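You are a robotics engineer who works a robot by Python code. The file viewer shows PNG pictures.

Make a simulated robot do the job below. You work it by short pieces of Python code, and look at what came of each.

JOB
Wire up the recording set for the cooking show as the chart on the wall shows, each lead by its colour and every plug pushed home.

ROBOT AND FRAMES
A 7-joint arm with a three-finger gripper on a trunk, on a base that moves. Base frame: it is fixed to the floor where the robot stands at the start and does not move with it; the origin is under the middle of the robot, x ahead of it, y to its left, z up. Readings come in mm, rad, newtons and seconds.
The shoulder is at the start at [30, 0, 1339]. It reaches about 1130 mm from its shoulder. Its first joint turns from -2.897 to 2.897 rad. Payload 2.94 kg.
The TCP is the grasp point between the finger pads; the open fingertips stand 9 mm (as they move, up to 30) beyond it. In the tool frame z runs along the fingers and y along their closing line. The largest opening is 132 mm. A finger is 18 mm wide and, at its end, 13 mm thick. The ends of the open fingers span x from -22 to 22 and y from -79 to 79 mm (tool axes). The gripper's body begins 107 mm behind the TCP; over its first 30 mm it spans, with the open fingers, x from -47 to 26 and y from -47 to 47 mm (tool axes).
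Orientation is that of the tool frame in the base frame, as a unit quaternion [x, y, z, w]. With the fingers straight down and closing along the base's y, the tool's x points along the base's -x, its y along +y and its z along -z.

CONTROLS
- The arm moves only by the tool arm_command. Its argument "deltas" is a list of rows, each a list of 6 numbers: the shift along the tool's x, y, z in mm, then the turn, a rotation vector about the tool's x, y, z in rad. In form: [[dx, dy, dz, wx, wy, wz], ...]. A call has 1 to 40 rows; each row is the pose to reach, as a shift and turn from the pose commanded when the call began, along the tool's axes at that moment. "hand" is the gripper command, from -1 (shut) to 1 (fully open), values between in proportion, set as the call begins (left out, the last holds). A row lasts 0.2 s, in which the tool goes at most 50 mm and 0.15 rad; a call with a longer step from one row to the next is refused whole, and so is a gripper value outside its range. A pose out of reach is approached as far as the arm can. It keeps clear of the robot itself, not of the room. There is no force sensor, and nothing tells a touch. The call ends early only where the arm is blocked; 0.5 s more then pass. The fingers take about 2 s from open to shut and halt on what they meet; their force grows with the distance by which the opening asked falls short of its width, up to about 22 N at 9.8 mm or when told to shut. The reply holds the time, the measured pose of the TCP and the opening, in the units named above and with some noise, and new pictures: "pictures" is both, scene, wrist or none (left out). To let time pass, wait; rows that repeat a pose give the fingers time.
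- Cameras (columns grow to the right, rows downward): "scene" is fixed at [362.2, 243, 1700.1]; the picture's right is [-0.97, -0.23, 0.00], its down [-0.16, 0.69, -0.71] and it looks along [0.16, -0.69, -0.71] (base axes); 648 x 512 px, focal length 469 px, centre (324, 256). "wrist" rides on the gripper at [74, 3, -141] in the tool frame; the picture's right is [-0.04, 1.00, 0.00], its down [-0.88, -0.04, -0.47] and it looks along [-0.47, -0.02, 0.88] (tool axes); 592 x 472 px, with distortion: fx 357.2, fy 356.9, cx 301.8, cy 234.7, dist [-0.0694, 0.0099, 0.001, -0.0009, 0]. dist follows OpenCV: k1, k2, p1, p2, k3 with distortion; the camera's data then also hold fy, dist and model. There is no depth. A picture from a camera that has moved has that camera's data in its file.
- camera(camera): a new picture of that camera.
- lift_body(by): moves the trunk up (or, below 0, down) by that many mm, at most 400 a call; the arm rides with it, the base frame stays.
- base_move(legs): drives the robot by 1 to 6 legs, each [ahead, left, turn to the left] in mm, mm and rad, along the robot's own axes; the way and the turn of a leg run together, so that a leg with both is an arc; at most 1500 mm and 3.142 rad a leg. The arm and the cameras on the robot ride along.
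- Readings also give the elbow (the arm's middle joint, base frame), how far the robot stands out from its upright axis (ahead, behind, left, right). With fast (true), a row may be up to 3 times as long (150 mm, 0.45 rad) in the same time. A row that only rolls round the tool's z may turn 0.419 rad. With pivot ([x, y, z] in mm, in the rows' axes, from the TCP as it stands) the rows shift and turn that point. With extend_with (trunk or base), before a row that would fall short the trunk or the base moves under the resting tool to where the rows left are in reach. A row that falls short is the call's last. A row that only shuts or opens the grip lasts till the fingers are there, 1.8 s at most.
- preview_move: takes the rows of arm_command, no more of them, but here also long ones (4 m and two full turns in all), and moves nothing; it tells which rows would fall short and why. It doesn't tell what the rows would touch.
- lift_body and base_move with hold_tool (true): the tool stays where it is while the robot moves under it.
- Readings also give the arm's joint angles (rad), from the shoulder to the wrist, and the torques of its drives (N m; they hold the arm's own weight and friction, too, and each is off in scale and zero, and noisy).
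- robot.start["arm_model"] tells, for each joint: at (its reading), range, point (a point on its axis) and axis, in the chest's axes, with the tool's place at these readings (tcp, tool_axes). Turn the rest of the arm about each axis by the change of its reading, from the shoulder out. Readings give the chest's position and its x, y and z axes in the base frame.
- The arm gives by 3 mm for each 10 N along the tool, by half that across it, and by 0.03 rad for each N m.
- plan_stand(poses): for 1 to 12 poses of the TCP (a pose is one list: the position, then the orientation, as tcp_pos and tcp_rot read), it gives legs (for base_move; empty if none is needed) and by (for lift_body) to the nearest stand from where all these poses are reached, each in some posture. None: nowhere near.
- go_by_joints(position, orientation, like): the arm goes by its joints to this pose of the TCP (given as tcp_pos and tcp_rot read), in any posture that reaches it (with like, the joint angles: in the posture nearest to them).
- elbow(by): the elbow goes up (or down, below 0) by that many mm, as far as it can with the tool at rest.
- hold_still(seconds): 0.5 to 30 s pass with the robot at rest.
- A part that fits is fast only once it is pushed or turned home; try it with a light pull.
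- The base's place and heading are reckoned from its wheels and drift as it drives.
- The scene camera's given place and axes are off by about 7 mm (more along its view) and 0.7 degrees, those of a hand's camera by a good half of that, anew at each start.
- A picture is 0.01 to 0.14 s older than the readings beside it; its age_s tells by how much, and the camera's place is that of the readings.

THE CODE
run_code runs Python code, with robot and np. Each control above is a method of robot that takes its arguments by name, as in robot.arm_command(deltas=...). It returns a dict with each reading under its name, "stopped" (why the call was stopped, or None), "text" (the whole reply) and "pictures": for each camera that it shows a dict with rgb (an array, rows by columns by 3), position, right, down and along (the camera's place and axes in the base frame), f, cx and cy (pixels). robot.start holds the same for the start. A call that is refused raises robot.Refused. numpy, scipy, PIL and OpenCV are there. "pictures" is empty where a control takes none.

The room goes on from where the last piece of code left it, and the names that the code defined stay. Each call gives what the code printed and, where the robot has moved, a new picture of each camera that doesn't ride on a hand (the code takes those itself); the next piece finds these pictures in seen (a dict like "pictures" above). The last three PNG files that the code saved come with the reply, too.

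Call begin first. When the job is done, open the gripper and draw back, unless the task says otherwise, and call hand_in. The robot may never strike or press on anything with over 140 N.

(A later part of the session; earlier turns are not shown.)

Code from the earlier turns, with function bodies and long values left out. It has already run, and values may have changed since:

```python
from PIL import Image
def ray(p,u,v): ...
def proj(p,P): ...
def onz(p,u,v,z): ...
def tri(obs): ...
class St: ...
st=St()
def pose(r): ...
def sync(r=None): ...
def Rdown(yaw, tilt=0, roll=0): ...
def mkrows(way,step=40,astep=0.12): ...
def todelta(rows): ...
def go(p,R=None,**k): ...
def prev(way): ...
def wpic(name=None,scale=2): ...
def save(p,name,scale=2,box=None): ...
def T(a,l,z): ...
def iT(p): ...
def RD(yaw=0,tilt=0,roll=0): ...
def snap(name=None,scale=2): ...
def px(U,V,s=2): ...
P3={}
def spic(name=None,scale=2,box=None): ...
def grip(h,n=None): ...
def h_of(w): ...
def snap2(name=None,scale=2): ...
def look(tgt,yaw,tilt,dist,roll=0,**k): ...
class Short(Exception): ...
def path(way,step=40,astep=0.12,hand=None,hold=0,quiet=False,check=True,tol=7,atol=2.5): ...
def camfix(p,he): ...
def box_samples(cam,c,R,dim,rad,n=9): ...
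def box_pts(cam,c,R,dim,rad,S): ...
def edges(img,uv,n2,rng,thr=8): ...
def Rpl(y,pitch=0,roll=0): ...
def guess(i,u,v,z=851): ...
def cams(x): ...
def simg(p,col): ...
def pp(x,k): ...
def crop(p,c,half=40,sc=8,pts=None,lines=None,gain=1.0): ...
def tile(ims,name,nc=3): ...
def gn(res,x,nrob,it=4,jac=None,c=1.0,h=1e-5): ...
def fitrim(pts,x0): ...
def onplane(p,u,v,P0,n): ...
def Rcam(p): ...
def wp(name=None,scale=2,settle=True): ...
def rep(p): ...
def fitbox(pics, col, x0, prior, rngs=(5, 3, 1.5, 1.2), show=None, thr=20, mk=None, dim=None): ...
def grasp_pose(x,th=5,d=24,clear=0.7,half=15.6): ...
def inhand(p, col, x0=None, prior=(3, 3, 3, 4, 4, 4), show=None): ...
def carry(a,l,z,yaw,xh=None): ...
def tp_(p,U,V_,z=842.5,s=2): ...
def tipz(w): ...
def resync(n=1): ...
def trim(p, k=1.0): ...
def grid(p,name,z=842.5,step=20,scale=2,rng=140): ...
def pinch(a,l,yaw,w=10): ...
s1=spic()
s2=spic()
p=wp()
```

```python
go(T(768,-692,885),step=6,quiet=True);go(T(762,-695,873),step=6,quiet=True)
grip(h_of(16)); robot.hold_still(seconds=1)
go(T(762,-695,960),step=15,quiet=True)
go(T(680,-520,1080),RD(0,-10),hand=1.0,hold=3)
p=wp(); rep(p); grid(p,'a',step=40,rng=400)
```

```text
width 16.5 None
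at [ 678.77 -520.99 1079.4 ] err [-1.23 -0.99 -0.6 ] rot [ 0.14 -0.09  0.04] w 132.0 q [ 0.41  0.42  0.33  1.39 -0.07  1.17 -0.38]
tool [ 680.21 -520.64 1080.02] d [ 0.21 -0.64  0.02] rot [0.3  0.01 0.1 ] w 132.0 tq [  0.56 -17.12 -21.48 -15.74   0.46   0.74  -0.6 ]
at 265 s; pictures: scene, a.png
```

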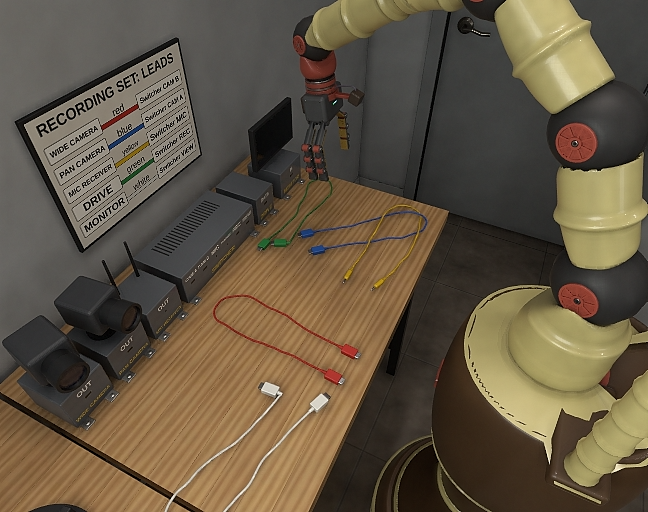

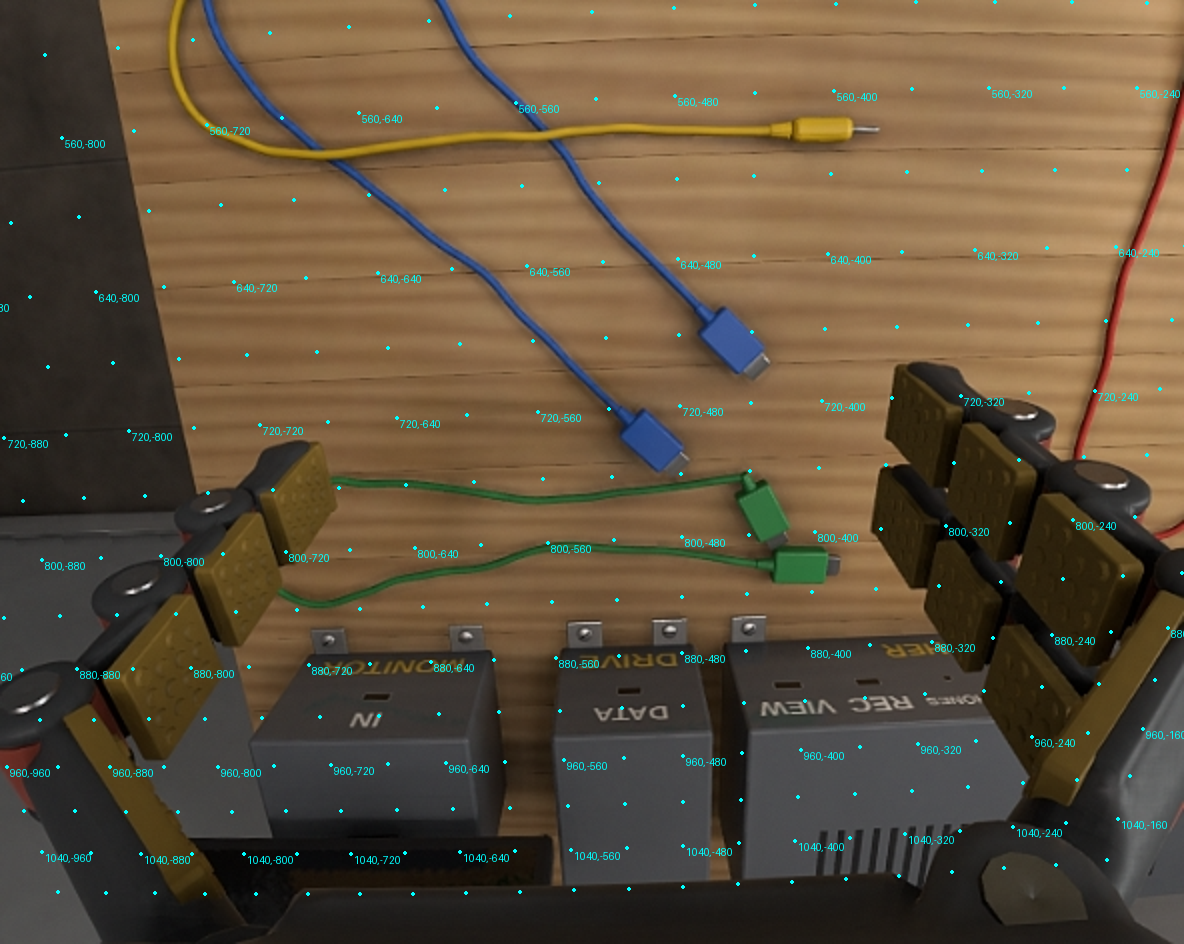

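```python
go(T(620,0,1080),RD(0,0),hand=h_of(20),quiet=True)
go(T(610,150,960),RD(0,0),quiet=True); pA=wp()
go(T(596,237,915),RD(0,0),step=25,hold=1); p=wp(); rep(p); grid(p,'a'); save(pA,'b')
```

```text
at [595.4  236.54 913.8 ] err [-0.6  -0.46 -1.2 ] rot [-0.24 -0.09  0.11] w 20.4 q [-0.82  0.64  0.44  1.27 -0.01  0.79  0.82]
tool [596.56 236.54 913.32] d [ 0.56 -0.46 -1.68] rot [-0.14 -0.16  0.06] w 20.4 tq [  1.85 -19.39 -22.3  -13.74   0.44  -0.04  -0.66]
at 273 s; pictures: scene, a.png, b.png
```

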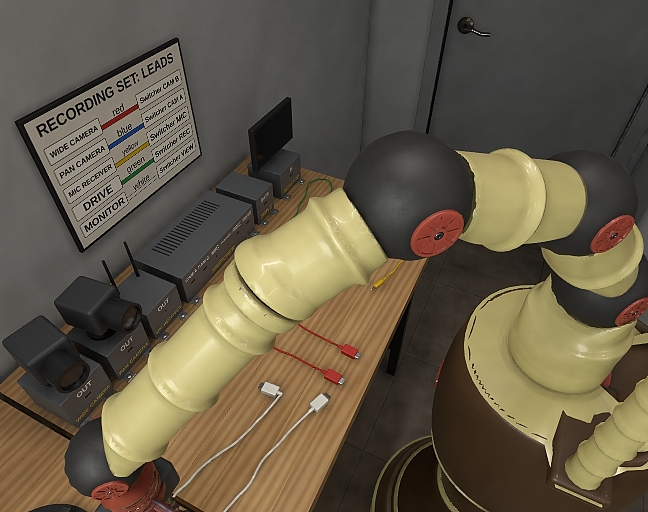

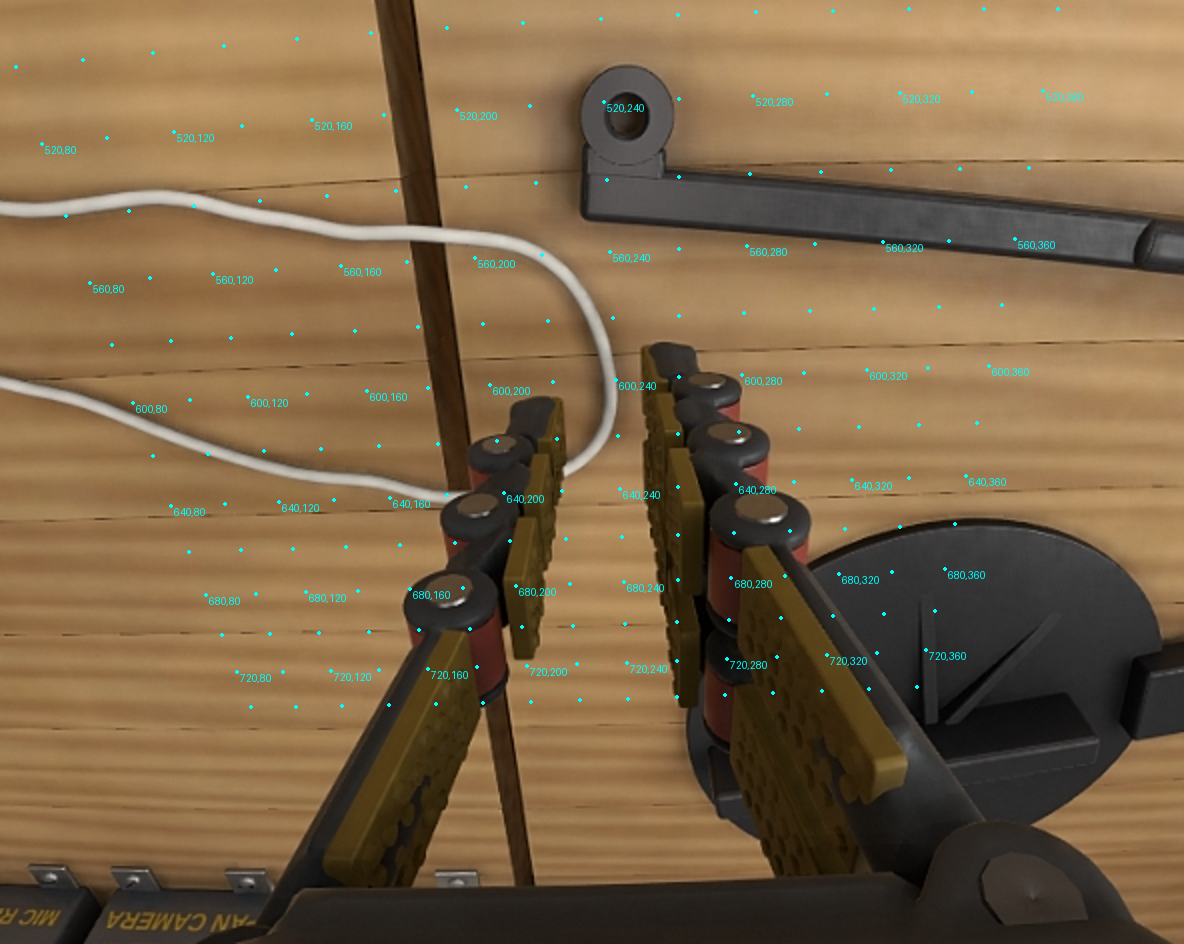

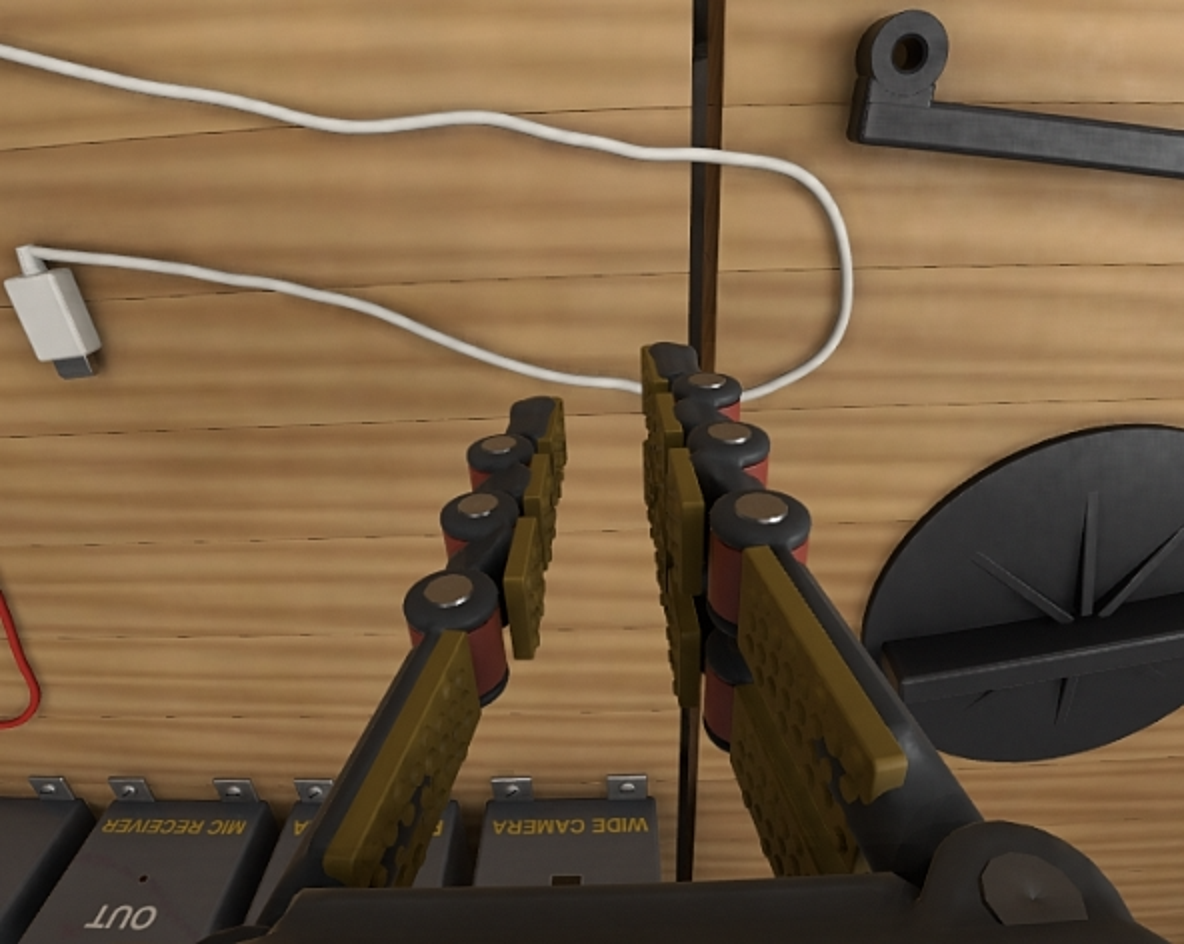

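```python
print(tp_(pA,847,290),tp_(p,610,390))
trim(p,0.6)
go(T(599,236.5,885),RD(4),hand=h_of(12),step=15,hold=3,quiet=True)
p=pinch(599,236.5,4,w=12)
if 1.5<p['w']<6:
    path([(T(590,215,970),None),(T(570,130,1080),None),(T(550,30,1150),None),(T(540,-30,1200),None),(T(545,-40,1270),None)],step=14)
    robot.hold_still(seconds=1.5)
p=wp('a'); rep(p)
```

```text
[598.75 239.41 842.5 ] [603.62 238.25 842.5 ]
tool [599.09 235.94 881.59] d [ 0.09 -0.56 -0.56] rot [0.12 0.09 0.04] w 4.1 tq [  0.6  -20.4  -22.89 -13.78   0.48   0.18  -0.34]
at [ 544.35  -39.63 1271.  ] err [-0.65  0.37  1.  ] rot [0.12 0.11 0.13] w 4.1 q [-0.49 -0.11  0.3   1.7   0.    1.25  0.41]
tool [ 544.73  -40.15 1270.38] d [-0.27 -0.15  0.38] rot [0.05 0.09 0.18] w 4.1 tq [  0.72  -7.79 -18.63 -18.58   0.49   0.05  -0.47]
at 290 s; pictures: scene, a.png
```

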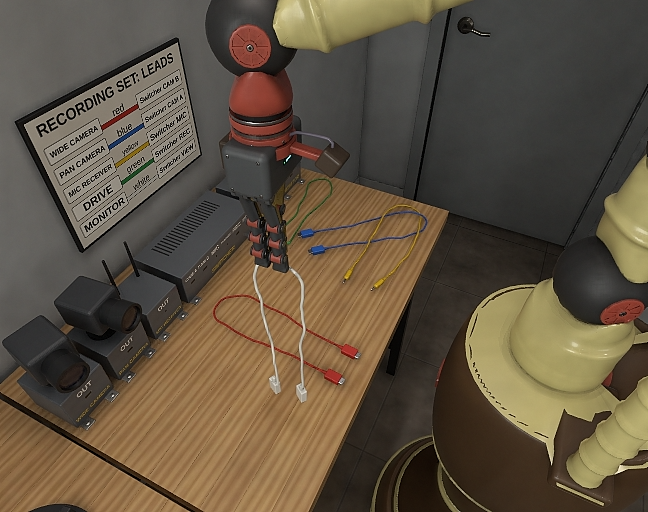

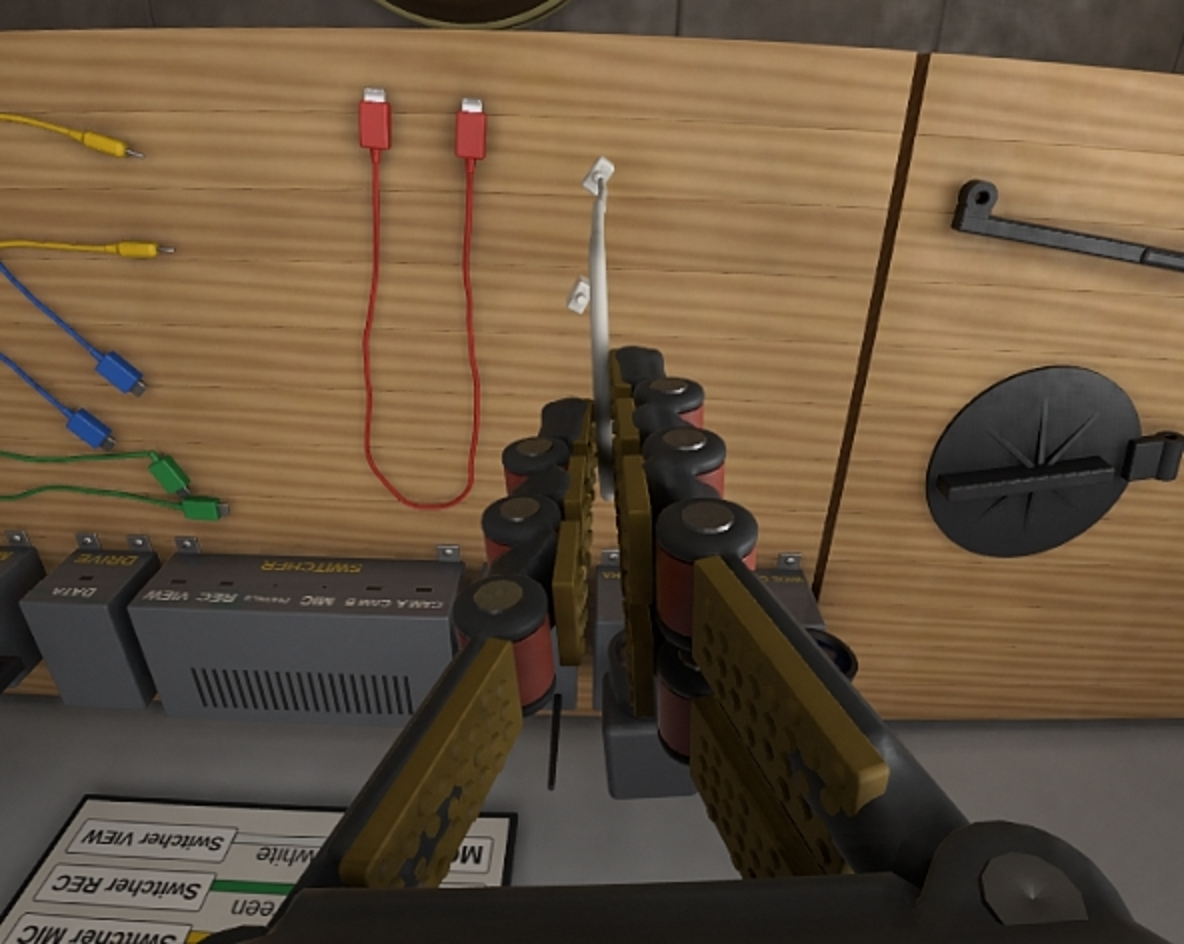

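```python
go(T(785,-305,1270),RD(90),step=10,astep=0.05); robot.hold_still(seconds=3)
s0=spic()
path([(T(780,-305,1230),None),(T(750,-305,1190),None),(T(690,-305,1145),None),(T(595,-305,1060),None)],step=10)
s1=spic()
path([(T(510,-305,960),None),(T(470,-305,890),None)],step=12)
s2=spic()
tile([Image.fromarray(q['rgb']).crop((180,100,420,420)).resize((600,800),Image.BICUBIC) for q in (s0,s1,s2)],'a')
p=wp(); grid(p,'b')
```

```text
at [ 782.39 -306.17 1269.1 ] err [-2.61 -1.17 -0.9 ] rot [ 0.14 -0.18 -0.13] w 3.6 q [ 0.07  0.36  0.19  1.19  0.    1.39 -1.64]
at [ 594.73 -305.48 1059.6 ] err [-0.27 -0.48 -0.4 ] rot [ 0.05 -0.25 -0.13] w 3.6 q [ 0.1  -0.02  0.53  1.85  0.01  0.78 -1.67]
at [ 468.91 -307.41  890.5 ] err [-1.09 -2.41  0.5 ] rot [ 0.14 -0.18 -0.13] w 3.6 q [ 0.13 -0.02  0.81  2.07  0.01  0.27 -1.72]
at 316 s; pictures: scene, a.png, b.png
```

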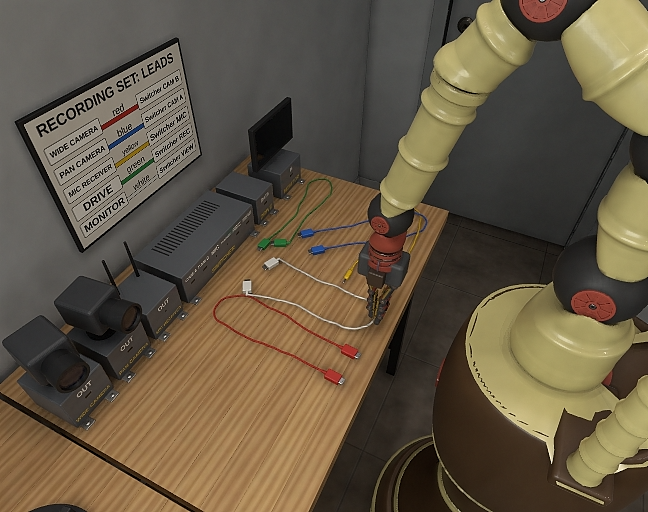

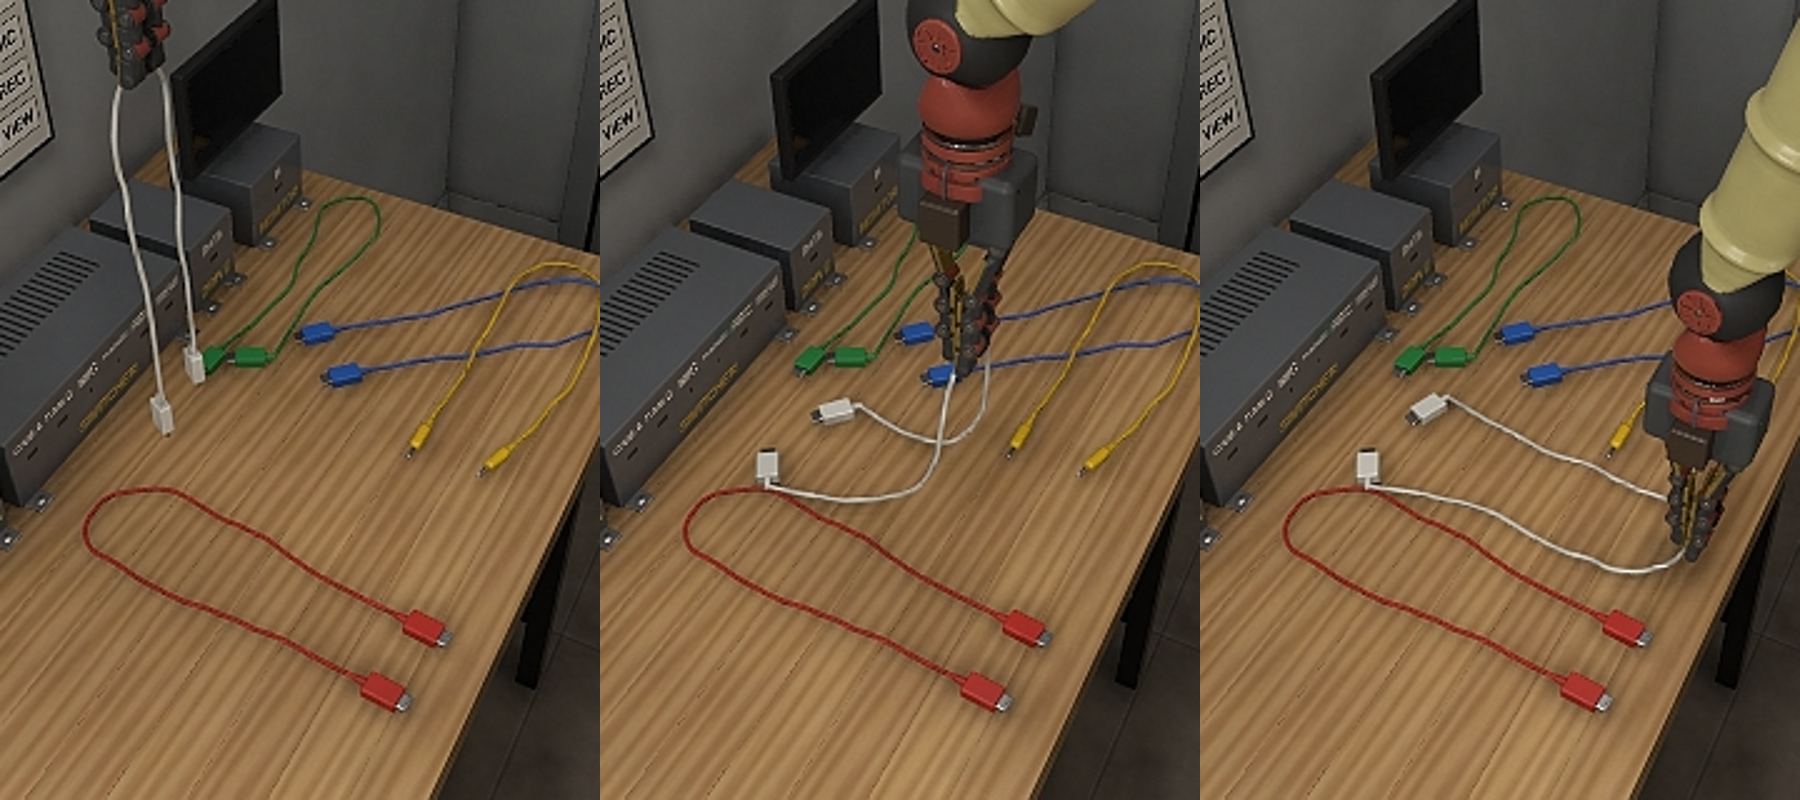

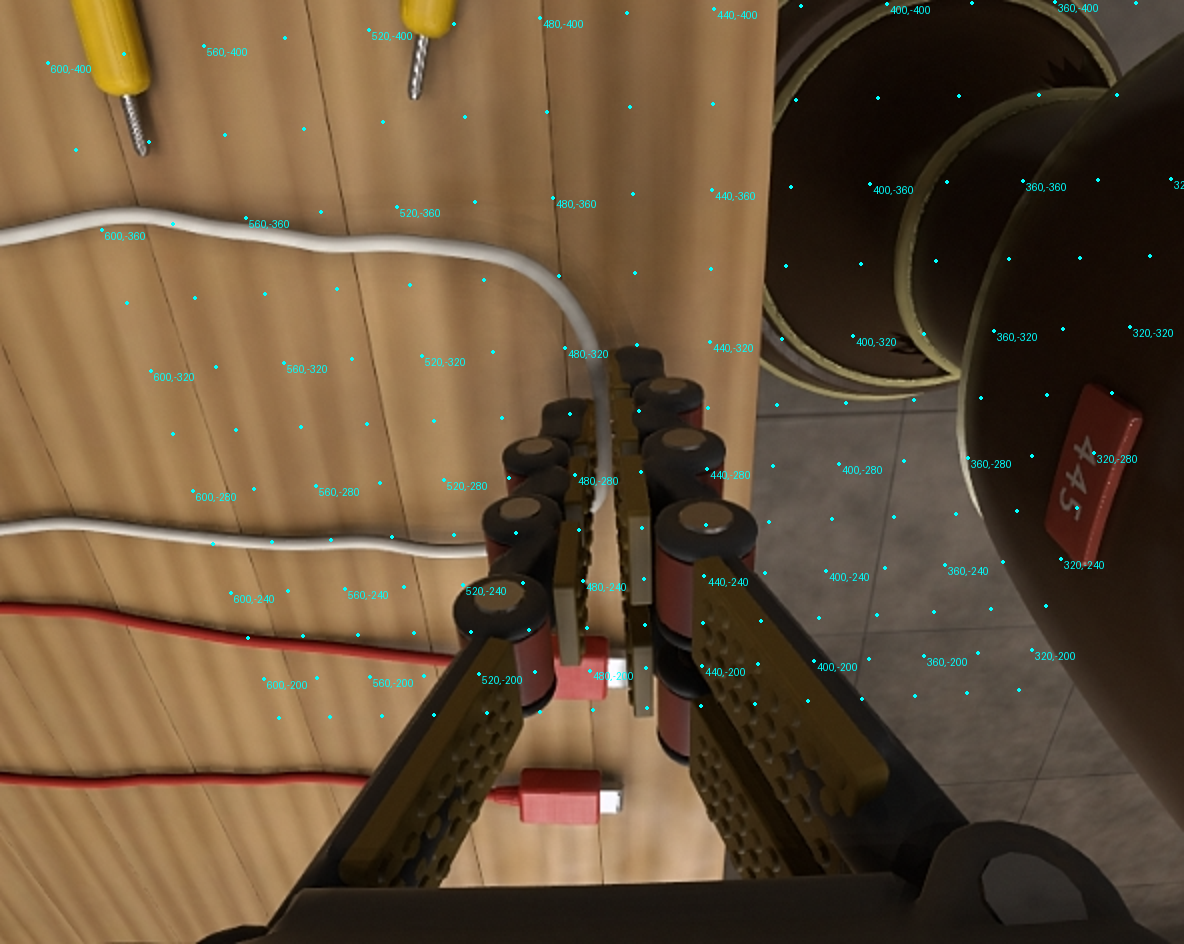

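```python
go(T(470,-305,870),step=6,quiet=True); grip(h_of(16)); robot.hold_still(seconds=0.5)
go(T(472,-305,960),step=15,quiet=True)
r=robot.lift_body(by=-90,hold_tool=True); resync()
go(T(780,-190,960),RD(90),quiet=True)
go(T(797,-190,910),RD(90),hand=h_of(20),step=25,hold=2); p=wp(); rep(p); trim(p,0.6); grid(p,'a')
```

```text
width 15.4 None
at [ 795.18 -189.6   909.6 ] err [-1.82  0.4  -0.4 ] rot [ 0.    0.   -0.06] w 19.5 q [-0.11  0.49  0.47  1.27  0.    0.9  -1.47]
tool [ 797.04 -189.99  910.06] d [0.04 0.01 0.06] rot [-0.03  0.04 -0.11] w 19.5 tq [  0.11 -18.03 -23.38 -15.63   0.4    0.29  -0.45]
at 328 s; pictures: scene, a.png
```

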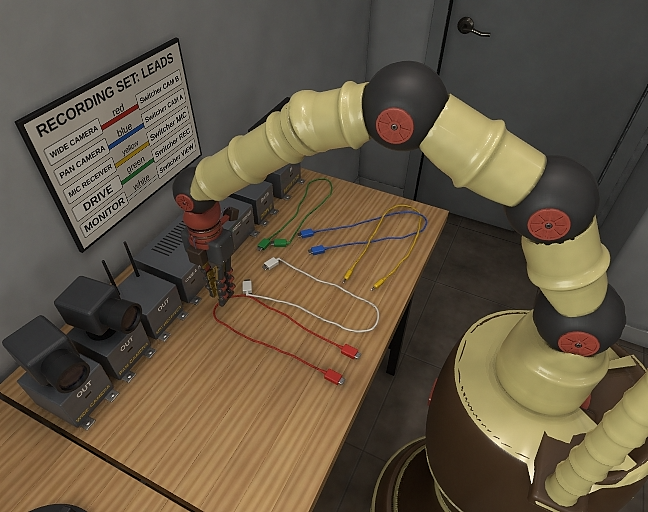

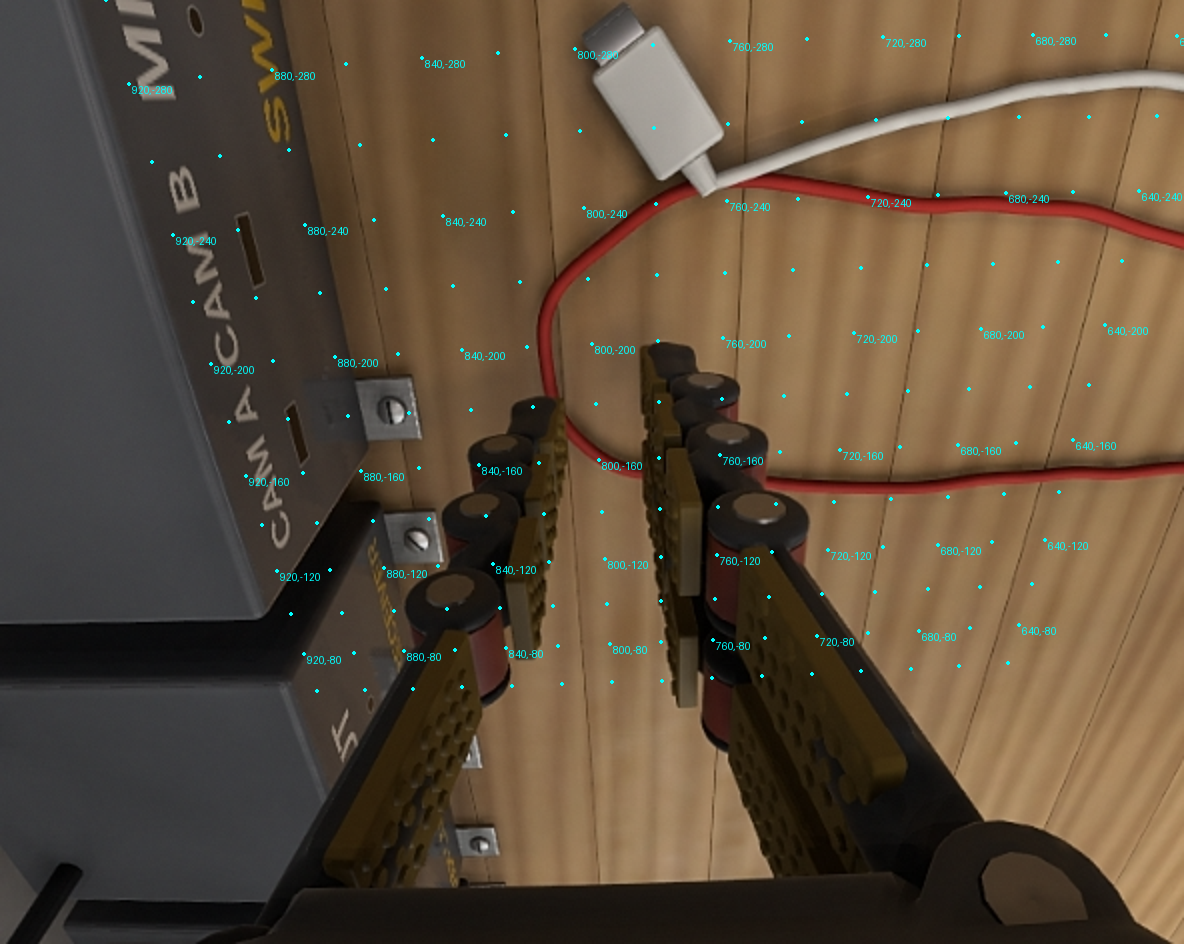

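```python
go(T(770,-200,950),RD(0),quiet=True);go(T(800,-197,920),RD(-90),quiet=True)
go(T(813.5,-197,885),RD(-90),hand=h_of(12),step=15,hold=3,quiet=True); p=wp(); rep(p); trim(p,0.6)
p=pinch(813.5,-197,-90,w=12)
if 1.5<p['w']<6:
    go(T(805,-160,880),step=6,quiet=True)
    path([(T(770,-150,970),None),(T(690,-150,1080),None),(T(590,-160,1160),None),(T(545,-170,1210),None),(T(545,-170,1270),None)],step=14)
    robot.hold_still(seconds=1.5)
p=wp('a'); rep(p)
```

```text
tool [ 812.85 -195.57  884.87] d [-0.65  1.43 -0.13] rot [-0.14 -0.22 -0.04] w 11.9 tq [  1.61 -19.28 -22.95 -15.11   0.33   0.07  -0.42]
tool [ 814.88 -196.5   880.77] d [ 1.38  0.5  -1.38] rot [0.18 0.11 0.03] w 3.6 tq [  1.58 -18.35 -22.97 -15.25   0.47   0.02  -0.54]
at [ 545.2  -170.62 1269.5 ] err [ 0.2  -0.62 -0.5 ] rot [ 0.16 -0.02 -0.06] w 3.5 q [-0.21 -0.22  0.28  1.64  0.01  1.44  1.77]
tool [ 545.61 -171.25 1270.22] d [ 0.61 -1.25  0.22] rot [ 0.22  0.08 -0.06] w 3.5 tq [  1.62  -5.54 -17.84 -19.29   0.4    0.04  -0.5 ]
at 353 s; pictures: scene, a.png
```

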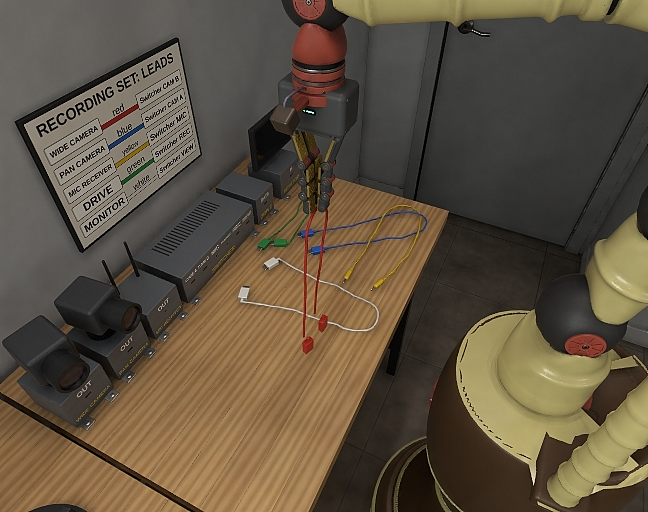

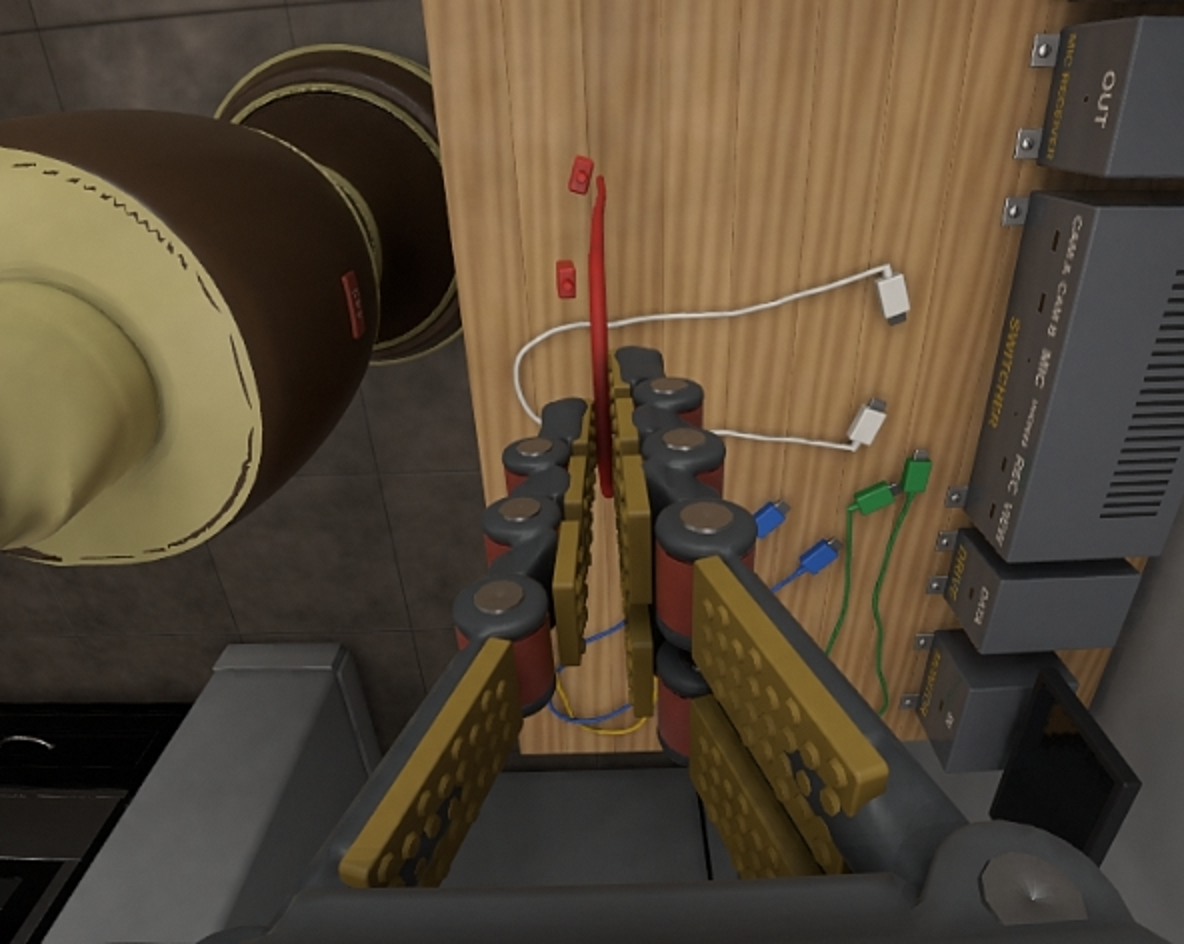

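```python
path([(T(650,-140,1265),RD(0)),(T(775,-130,1255),RD(90))],step=10,astep=0.07); robot.hold_still(seconds=3)
path([(T(765,-130,1220),None),(T(730,-130,1180),None),(T(675,-130,1140),None),(T(585,-130,1060),None)],step=10)
path([(T(505,-130,960),None),(T(462,-130,890),None),(T(460,-130,870),None)],step=10)
grip(h_of(16)); robot.hold_still(seconds=0.5)
go(T(465,-130,960),step=15,quiet=True)
go(T(680,-180,1020),RD(0,-5),hand=1.0,hold=3)
p=wp(); rep(p); grid(p,'a',step=40,rng=400)
```

```text
at [ 775.53 -132.23 1255.7 ] err [ 0.53 -2.23  0.7 ] rot [-0.07  0.09  0.1 ] w 3.5 q [-0.2   0.39  0.16  1.03 -0.    1.56 -1.38]
at [ 584.91 -130.69 1060.8 ] err [-0.09 -0.69  0.8 ] rot [-0.14  0.18  0.1 ] w 3.5 q [-0.28 -0.1   0.5   1.76 -0.    0.98 -1.3 ]
at [ 459.25 -133.3   870.1 ] err [-0.75 -3.3   0.1 ] rot [-0.14  0.18  0.1 ] w 3.5 q [-0.37 -0.15  0.78  2.06 -0.    0.46 -1.2 ]
width 15.8 None
at [ 680.06 -182.22 1019.3 ] err [ 0.06 -2.22 -0.7 ] rot [-0.2  -0.02  0.33] w 131.7 q [-0.14  0.18  0.46  1.52  0.01  1.06  0.12]
tool [ 682.65 -181.3  1019.35] d [ 2.65 -1.3  -0.65] rot [-0.21 -0.03  0.38] w 131.7 tq [  1.01 -13.22 -20.69 -16.32   0.51   0.46  -0.52]
at 389 s; pictures: scene, a.png
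```

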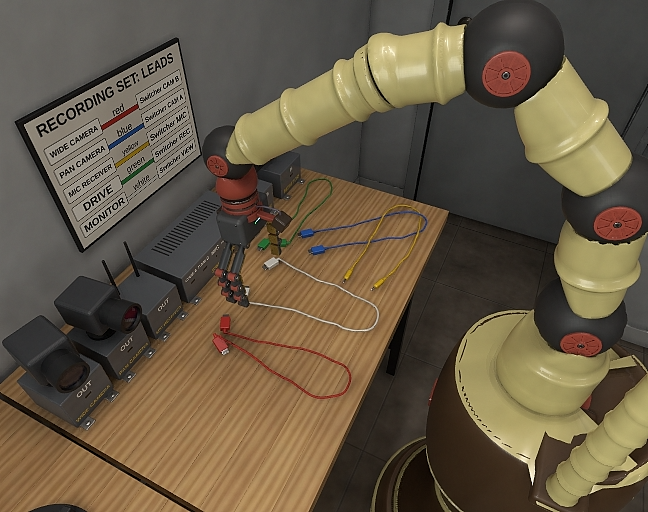

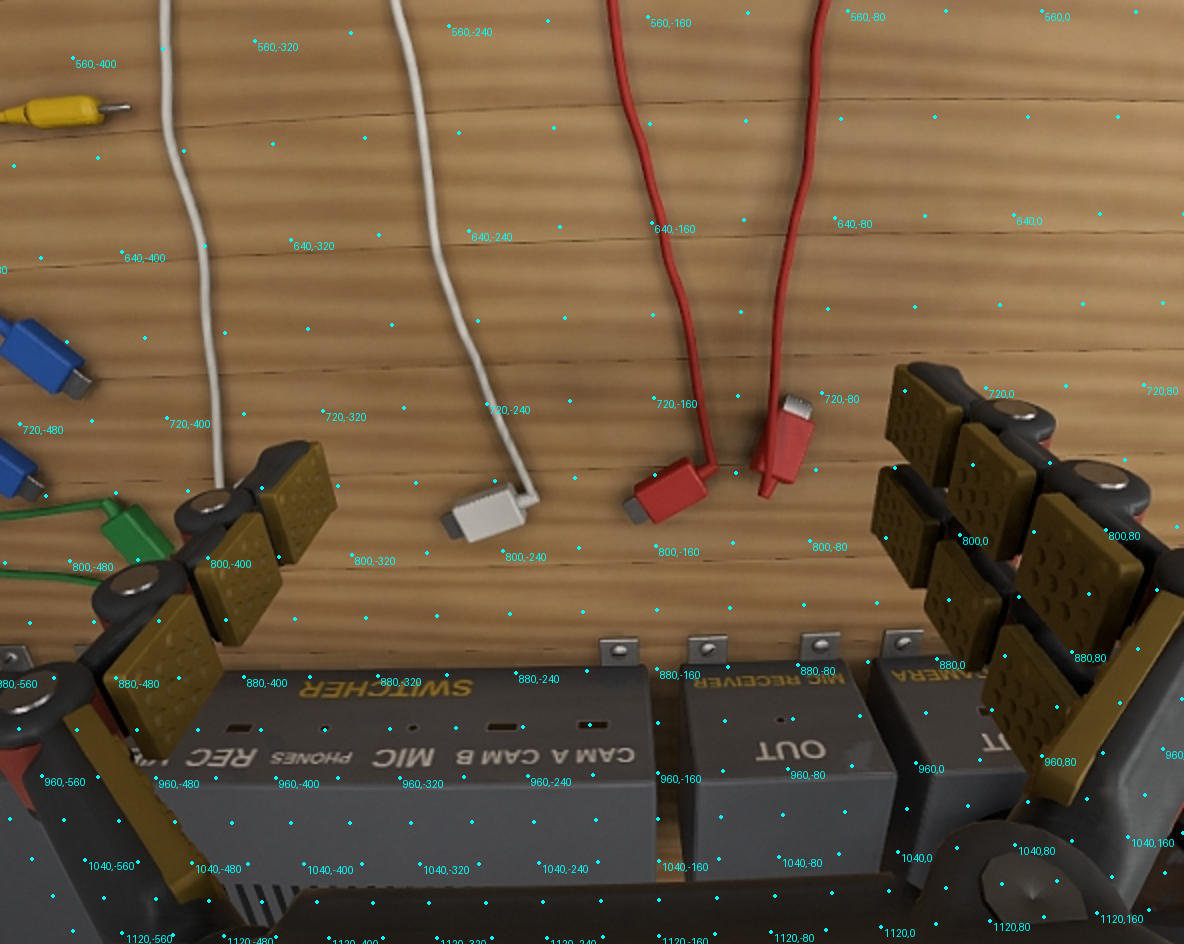

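```python
trim(p,0.6)
c1=tp_(p,780,300);c2=tp_(p,797,225);print(c1,c2)
def cable_grab(p,A,B_,w=14,z=842.5):
    c1=tp_(p,*A,z);c2=tp_(p,*B_,z);cm=(c1+c2)/2;yw=np.degrees(np.arctan2(*(c1-c2)[[1,0]]));print('cable',cm,yw)
    go(T(cm[0],cm[1],930),RD(yw),hand=h_of(w),hold=5,quiet=True)
    go(T(cm[0],cm[1],888),step=15,quiet=True); q=wp(); rep(q); trim(q,0.6); grid(q,'b')
    return cm,yw,q
cm,yw,q=cable_grab(p,(780,300),(797,225))
```

```text
[ 675.48 -102.17  842.5 ] [642.91 -96.26 842.5 ]
cable [659.19 -99.22 842.5 ] -10.279103474718639
tool [658.22 -99.48 887.87] d [-0.97 -0.27 -0.13] rot [ 0.19  0.3  -0.2 ] w 14.4 tq [  1.42 -14.37 -20.91 -12.84   0.44   0.08  -0.5 ]
at 393 s; pictures: scene, b.png
```

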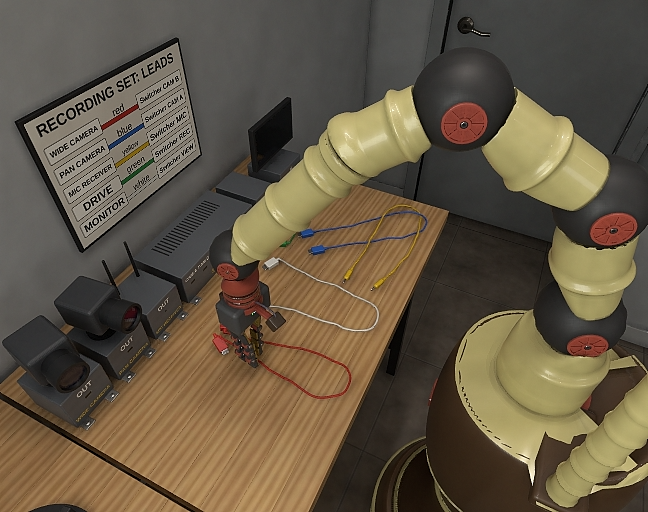

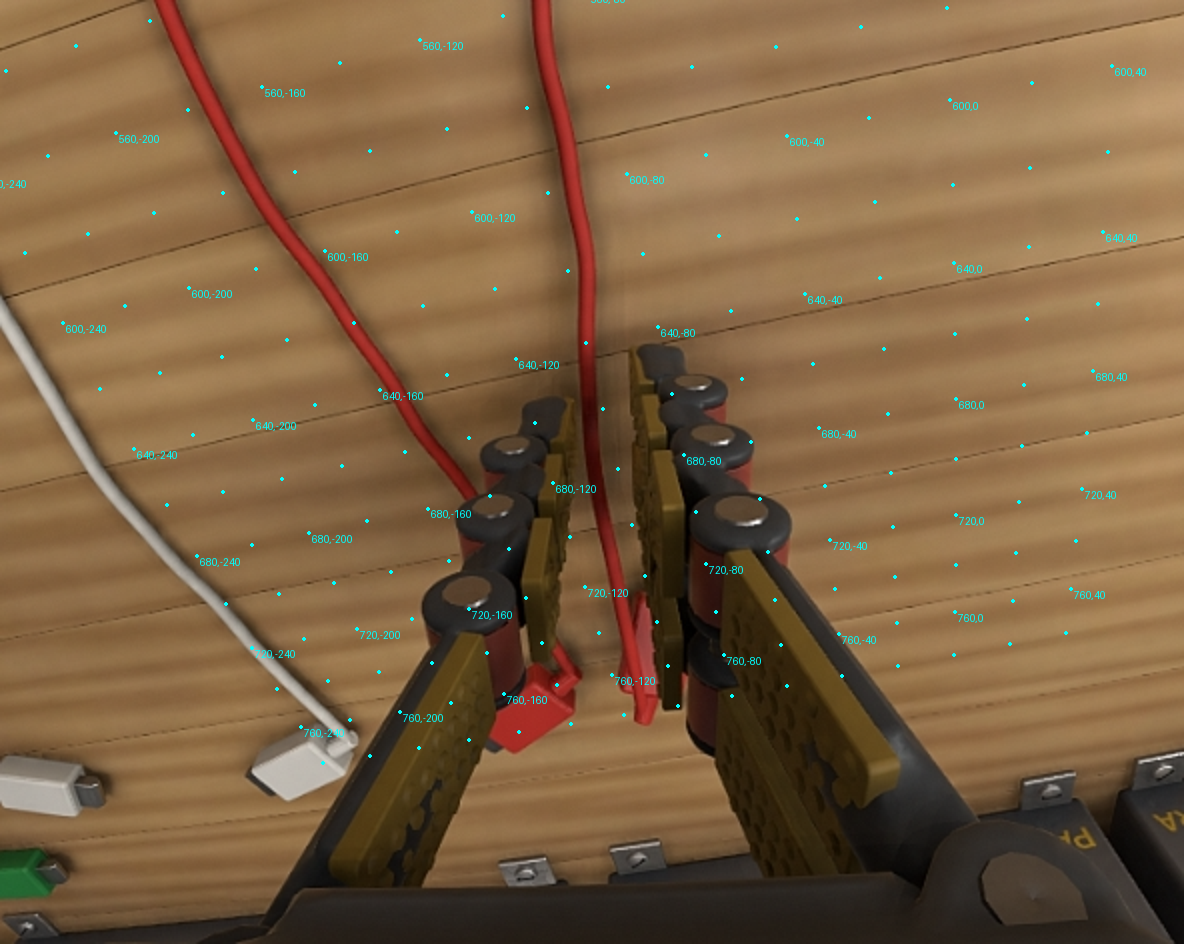

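```python
go(T(659,-101,880),RD(-8),quiet=True)
p=pinch(659,-101,-8,w=14)
if 1.5<p['w']<6:
    path([(T(662,-60,878),RD(5)),(T(655,0,876),RD(20)),(T(610,15,874),RD(25))],step=8,astep=0.05)
    s1=wp()
    go(T(608,15,869),step=6,quiet=True)
grip(h_of(16)); go(T(608,15,950),step=15,quiet=True)
go(T(680,-60,1020),RD(0,-5),hand=1.0,hold=3)
p=wp(); rep(p); grid(p,'a',step=40,rng=400)
```

```text
tool [ 659.53 -100.53  881.49] d [ 0.53  0.47 -0.66] rot [ 0.31  0.03 -0.2 ] w 2.8 tq [  0.82 -13.73 -20.72 -13.23   0.37   0.11  -0.63]
at [607.39  14.03 874.1 ] err [-2.61 -0.97  0.1 ] rot [ 0.    0.   -0.09] w 2.7 q [-0.53  0.26  0.62  1.59  0.    0.67  0.08]
width 16.0 None
at [ 677.99  -60.74 1020.1 ] err [-2.01 -0.74  0.1 ] rot [-0.07  0.2   0.21] w 131.2 q [-0.34  0.25  0.44  1.45  0.03  1.09  0.31]
tool [ 679.72  -60.28 1019.74] d [-0.28 -0.28 -0.26] rot [0.03 0.06 0.16] w 131.2 tq [  0.46 -13.58 -20.89 -16.91   0.51   0.35  -0.53]
at 409 s; pictures: scene, a.png
```

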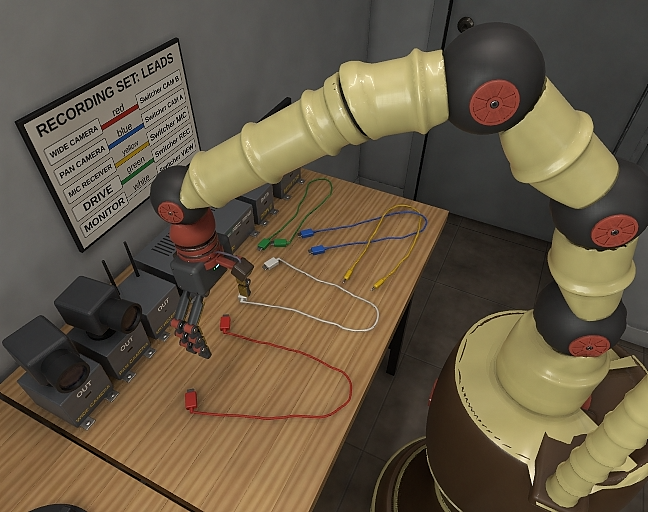

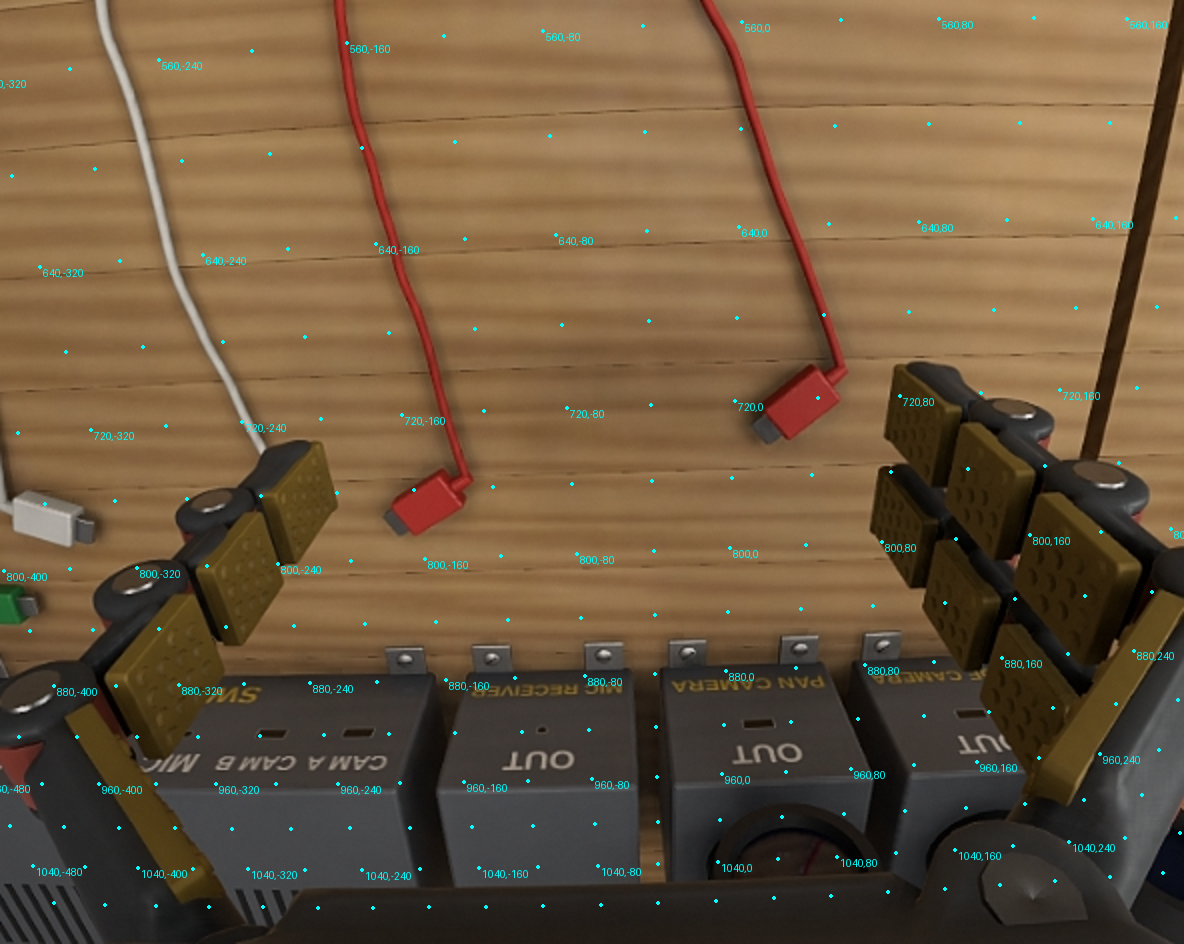

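```python
trim(p,0.6)
SV=[]
for a,l,z,y,t in [(815,-230,915,0,35),(815,-230,905,25,30),(815,-250,905,-25,30),(820,-241,905,0,0)]:
    go(T(a,l,z),RD(y,t),step=25,quiet=True); q=wp(); rep(q); SV.append(q)
print(st.r['joint angles'])
tile([crop(q,proj(q,P3['camB']),30,10,gain=1.8) for q in SV[:3]]+[crop(q,proj(q,P3['MIC']),30,10,gain=1.8) for q in SV[:3]],'a')
save(SV[0],'b')
```

```text
tool [ 814.52 -229.32  916.69] d [-0.48  0.68  1.69] rot [ 0.15 -0.16  0.26] w 131.2 tq [  1.08 -13.9  -21.51 -14.98   0.45  -1.66  -0.39]
tool [ 814.82 -229.52  905.86] d [-0.18  0.48  0.86] rot [-0.03  0.09 -0.17] w 131.2 tq [  0.62 -16.45 -19.59 -12.64   0.68  -0.03  -0.55]
Traceback (most recent call last):
  File "code47", line 5, in <module>
    go(T(a,l,z),RD(y,t),step=25,quiet=True); q=wp(); rep(q); SV.append(q)
    ~~^^^^^^^^^^^^^^^^^^^^^^^^^^^^^^^^^^^^^
  File "code4", line 37, in go
    def go(p,R=None,**k): return path([(p,R)],**k)
                                 ~~~~^^^^^^^^^^^^^
  File "code15", line 12, in path
    if 'every row is in reach' not in t: raise Short('preview: '+t)
                                         ^^^^^^^^^^^^^^^^^^^^^^^^^^
Short: preview: would fall short: row 5, 6, 7, 8 (row 5: joint 5 at its end (1 is at the shoulder); short by 3.0 mm and 0.14 rad; another posture of the arm reaches the last pose; with extend_with the robot looks for a place from which the rows are in reach)
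at 414 s; pictures: scene
```

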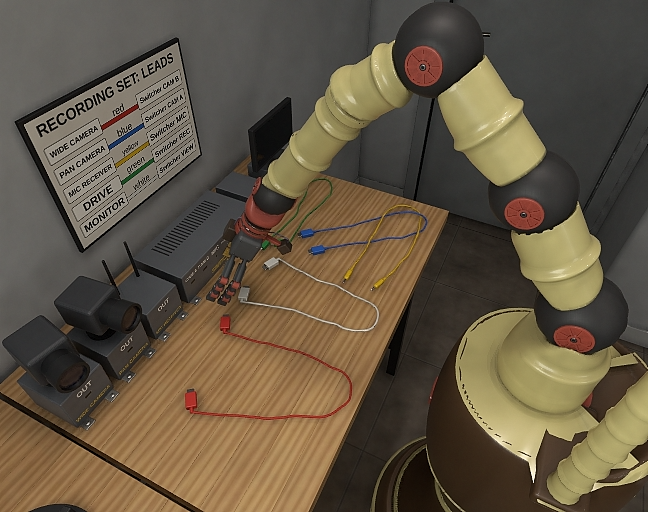

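```python
print(st.r['text'])
go(T(760,-230,960),RD(25,30),step=25)
r=robot.lift_body(by=-140,hold_tool=True); print(r['text']); resync()
go(T(760,-230,960),RD(0,10),step=25)
tile([crop(q,proj(q,P3['camB']),30,10,gain=1.8) for q in SV[:3]]+[crop(q,proj(q,P3['MIC']),30,10,gain=1.8) for q in SV[:3]],'a',2)
```

```text
time_s: 414.2
tcp_pos: [742.6, -406.4, 906.3]
tcp_rot: [-0.1, 0.961, 0.027, 0.257]
width: 131.2
joint angles: [0.044, 0.611, 0.009, 1.927, -2.026, -0.262, 1.614]
joint torques: [0.62, -16.45, -19.59, -12.64, 0.68, -0.03, -0.55]
elbow: [350.1, -359.6, 1458.5]
trunk travel left (down, up): [-184.0, 356.0]
robot x, y, heading: [38.0, -275.9, -0.23]
stands out: [759.0, 275.0, 270.0, 270.0]
chest position: [45.6, -275.9, 1119.2]
chest axes: [[0.9735, -0.2287, -0.0054], [0.2287, 0.9735, -0.0008], [0.0054, -0.0004, 1.0]]
at [ 758.54 -229.04  961.  ] err [-1.46  0.96  1.  ] rot [-0.09  0.05 -0.29] w 131.2 q [ 0.05  0.45 -0.01  2.09 -2.11 -0.28  1.7 ]
time_s: 418.2
tcp_pos: [689.9, -393.0, 960.8]
tcp_rot: [-0.101, 0.961, 0.027, 0.257]
width: 131.2
joint angles: [0.047, 0.298, -0.119, 2.03, -2.641, -0.51, 2.267]
joint torques: [0.33, -10.76, -17.05, -16.92, 1.01, 1.19, -0.57]
elbow: [209.5, -322.6, 1410.1]
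trunk travel left (down, up): [-44.0, 496.0]
robot x, y, heading: [38.0, -275.9, -0.23]
stands out: [703.0, 275.0, 270.0, 270.0]
chest position: [42.7, -275.6, 982.0]
chest axes: [[0.9735, -0.2287, -0.0042], [0.2287, 0.9735, -0.0008], [0.0043, -0.0002, 1.0]]
Traceback (most recent call last):
  File "code48", line 5, in <module>
    go(T(760,-230,960),RD(0,10),step=25)
    ~~^^^^^^^^^^^^^^^^^^^^^^^^^^^^^^^^^^
  File "code4", line 37, in go
    def go(p,R=None,**k): return path([(p,R)],**k)
                                 ~~~~^^^^^^^^^^^^^
  File "code15", line 12, in path
    if 'every row is in reach' not in t: raise Short('preview: '+t)
                                         ^^^^^^^^^^^^^^^^^^^^^^^^^^
Short: preview: would fall short: row 2, 3, 4, 5 (row 2: joint 5 at its end (1 is at the shoulder); short by 0.0 mm and 0.07 rad; another posture of the arm reaches the last pose; with extend_with the robot looks for a place from which the rows are in reach)
at 419 s; pictures: scene
```

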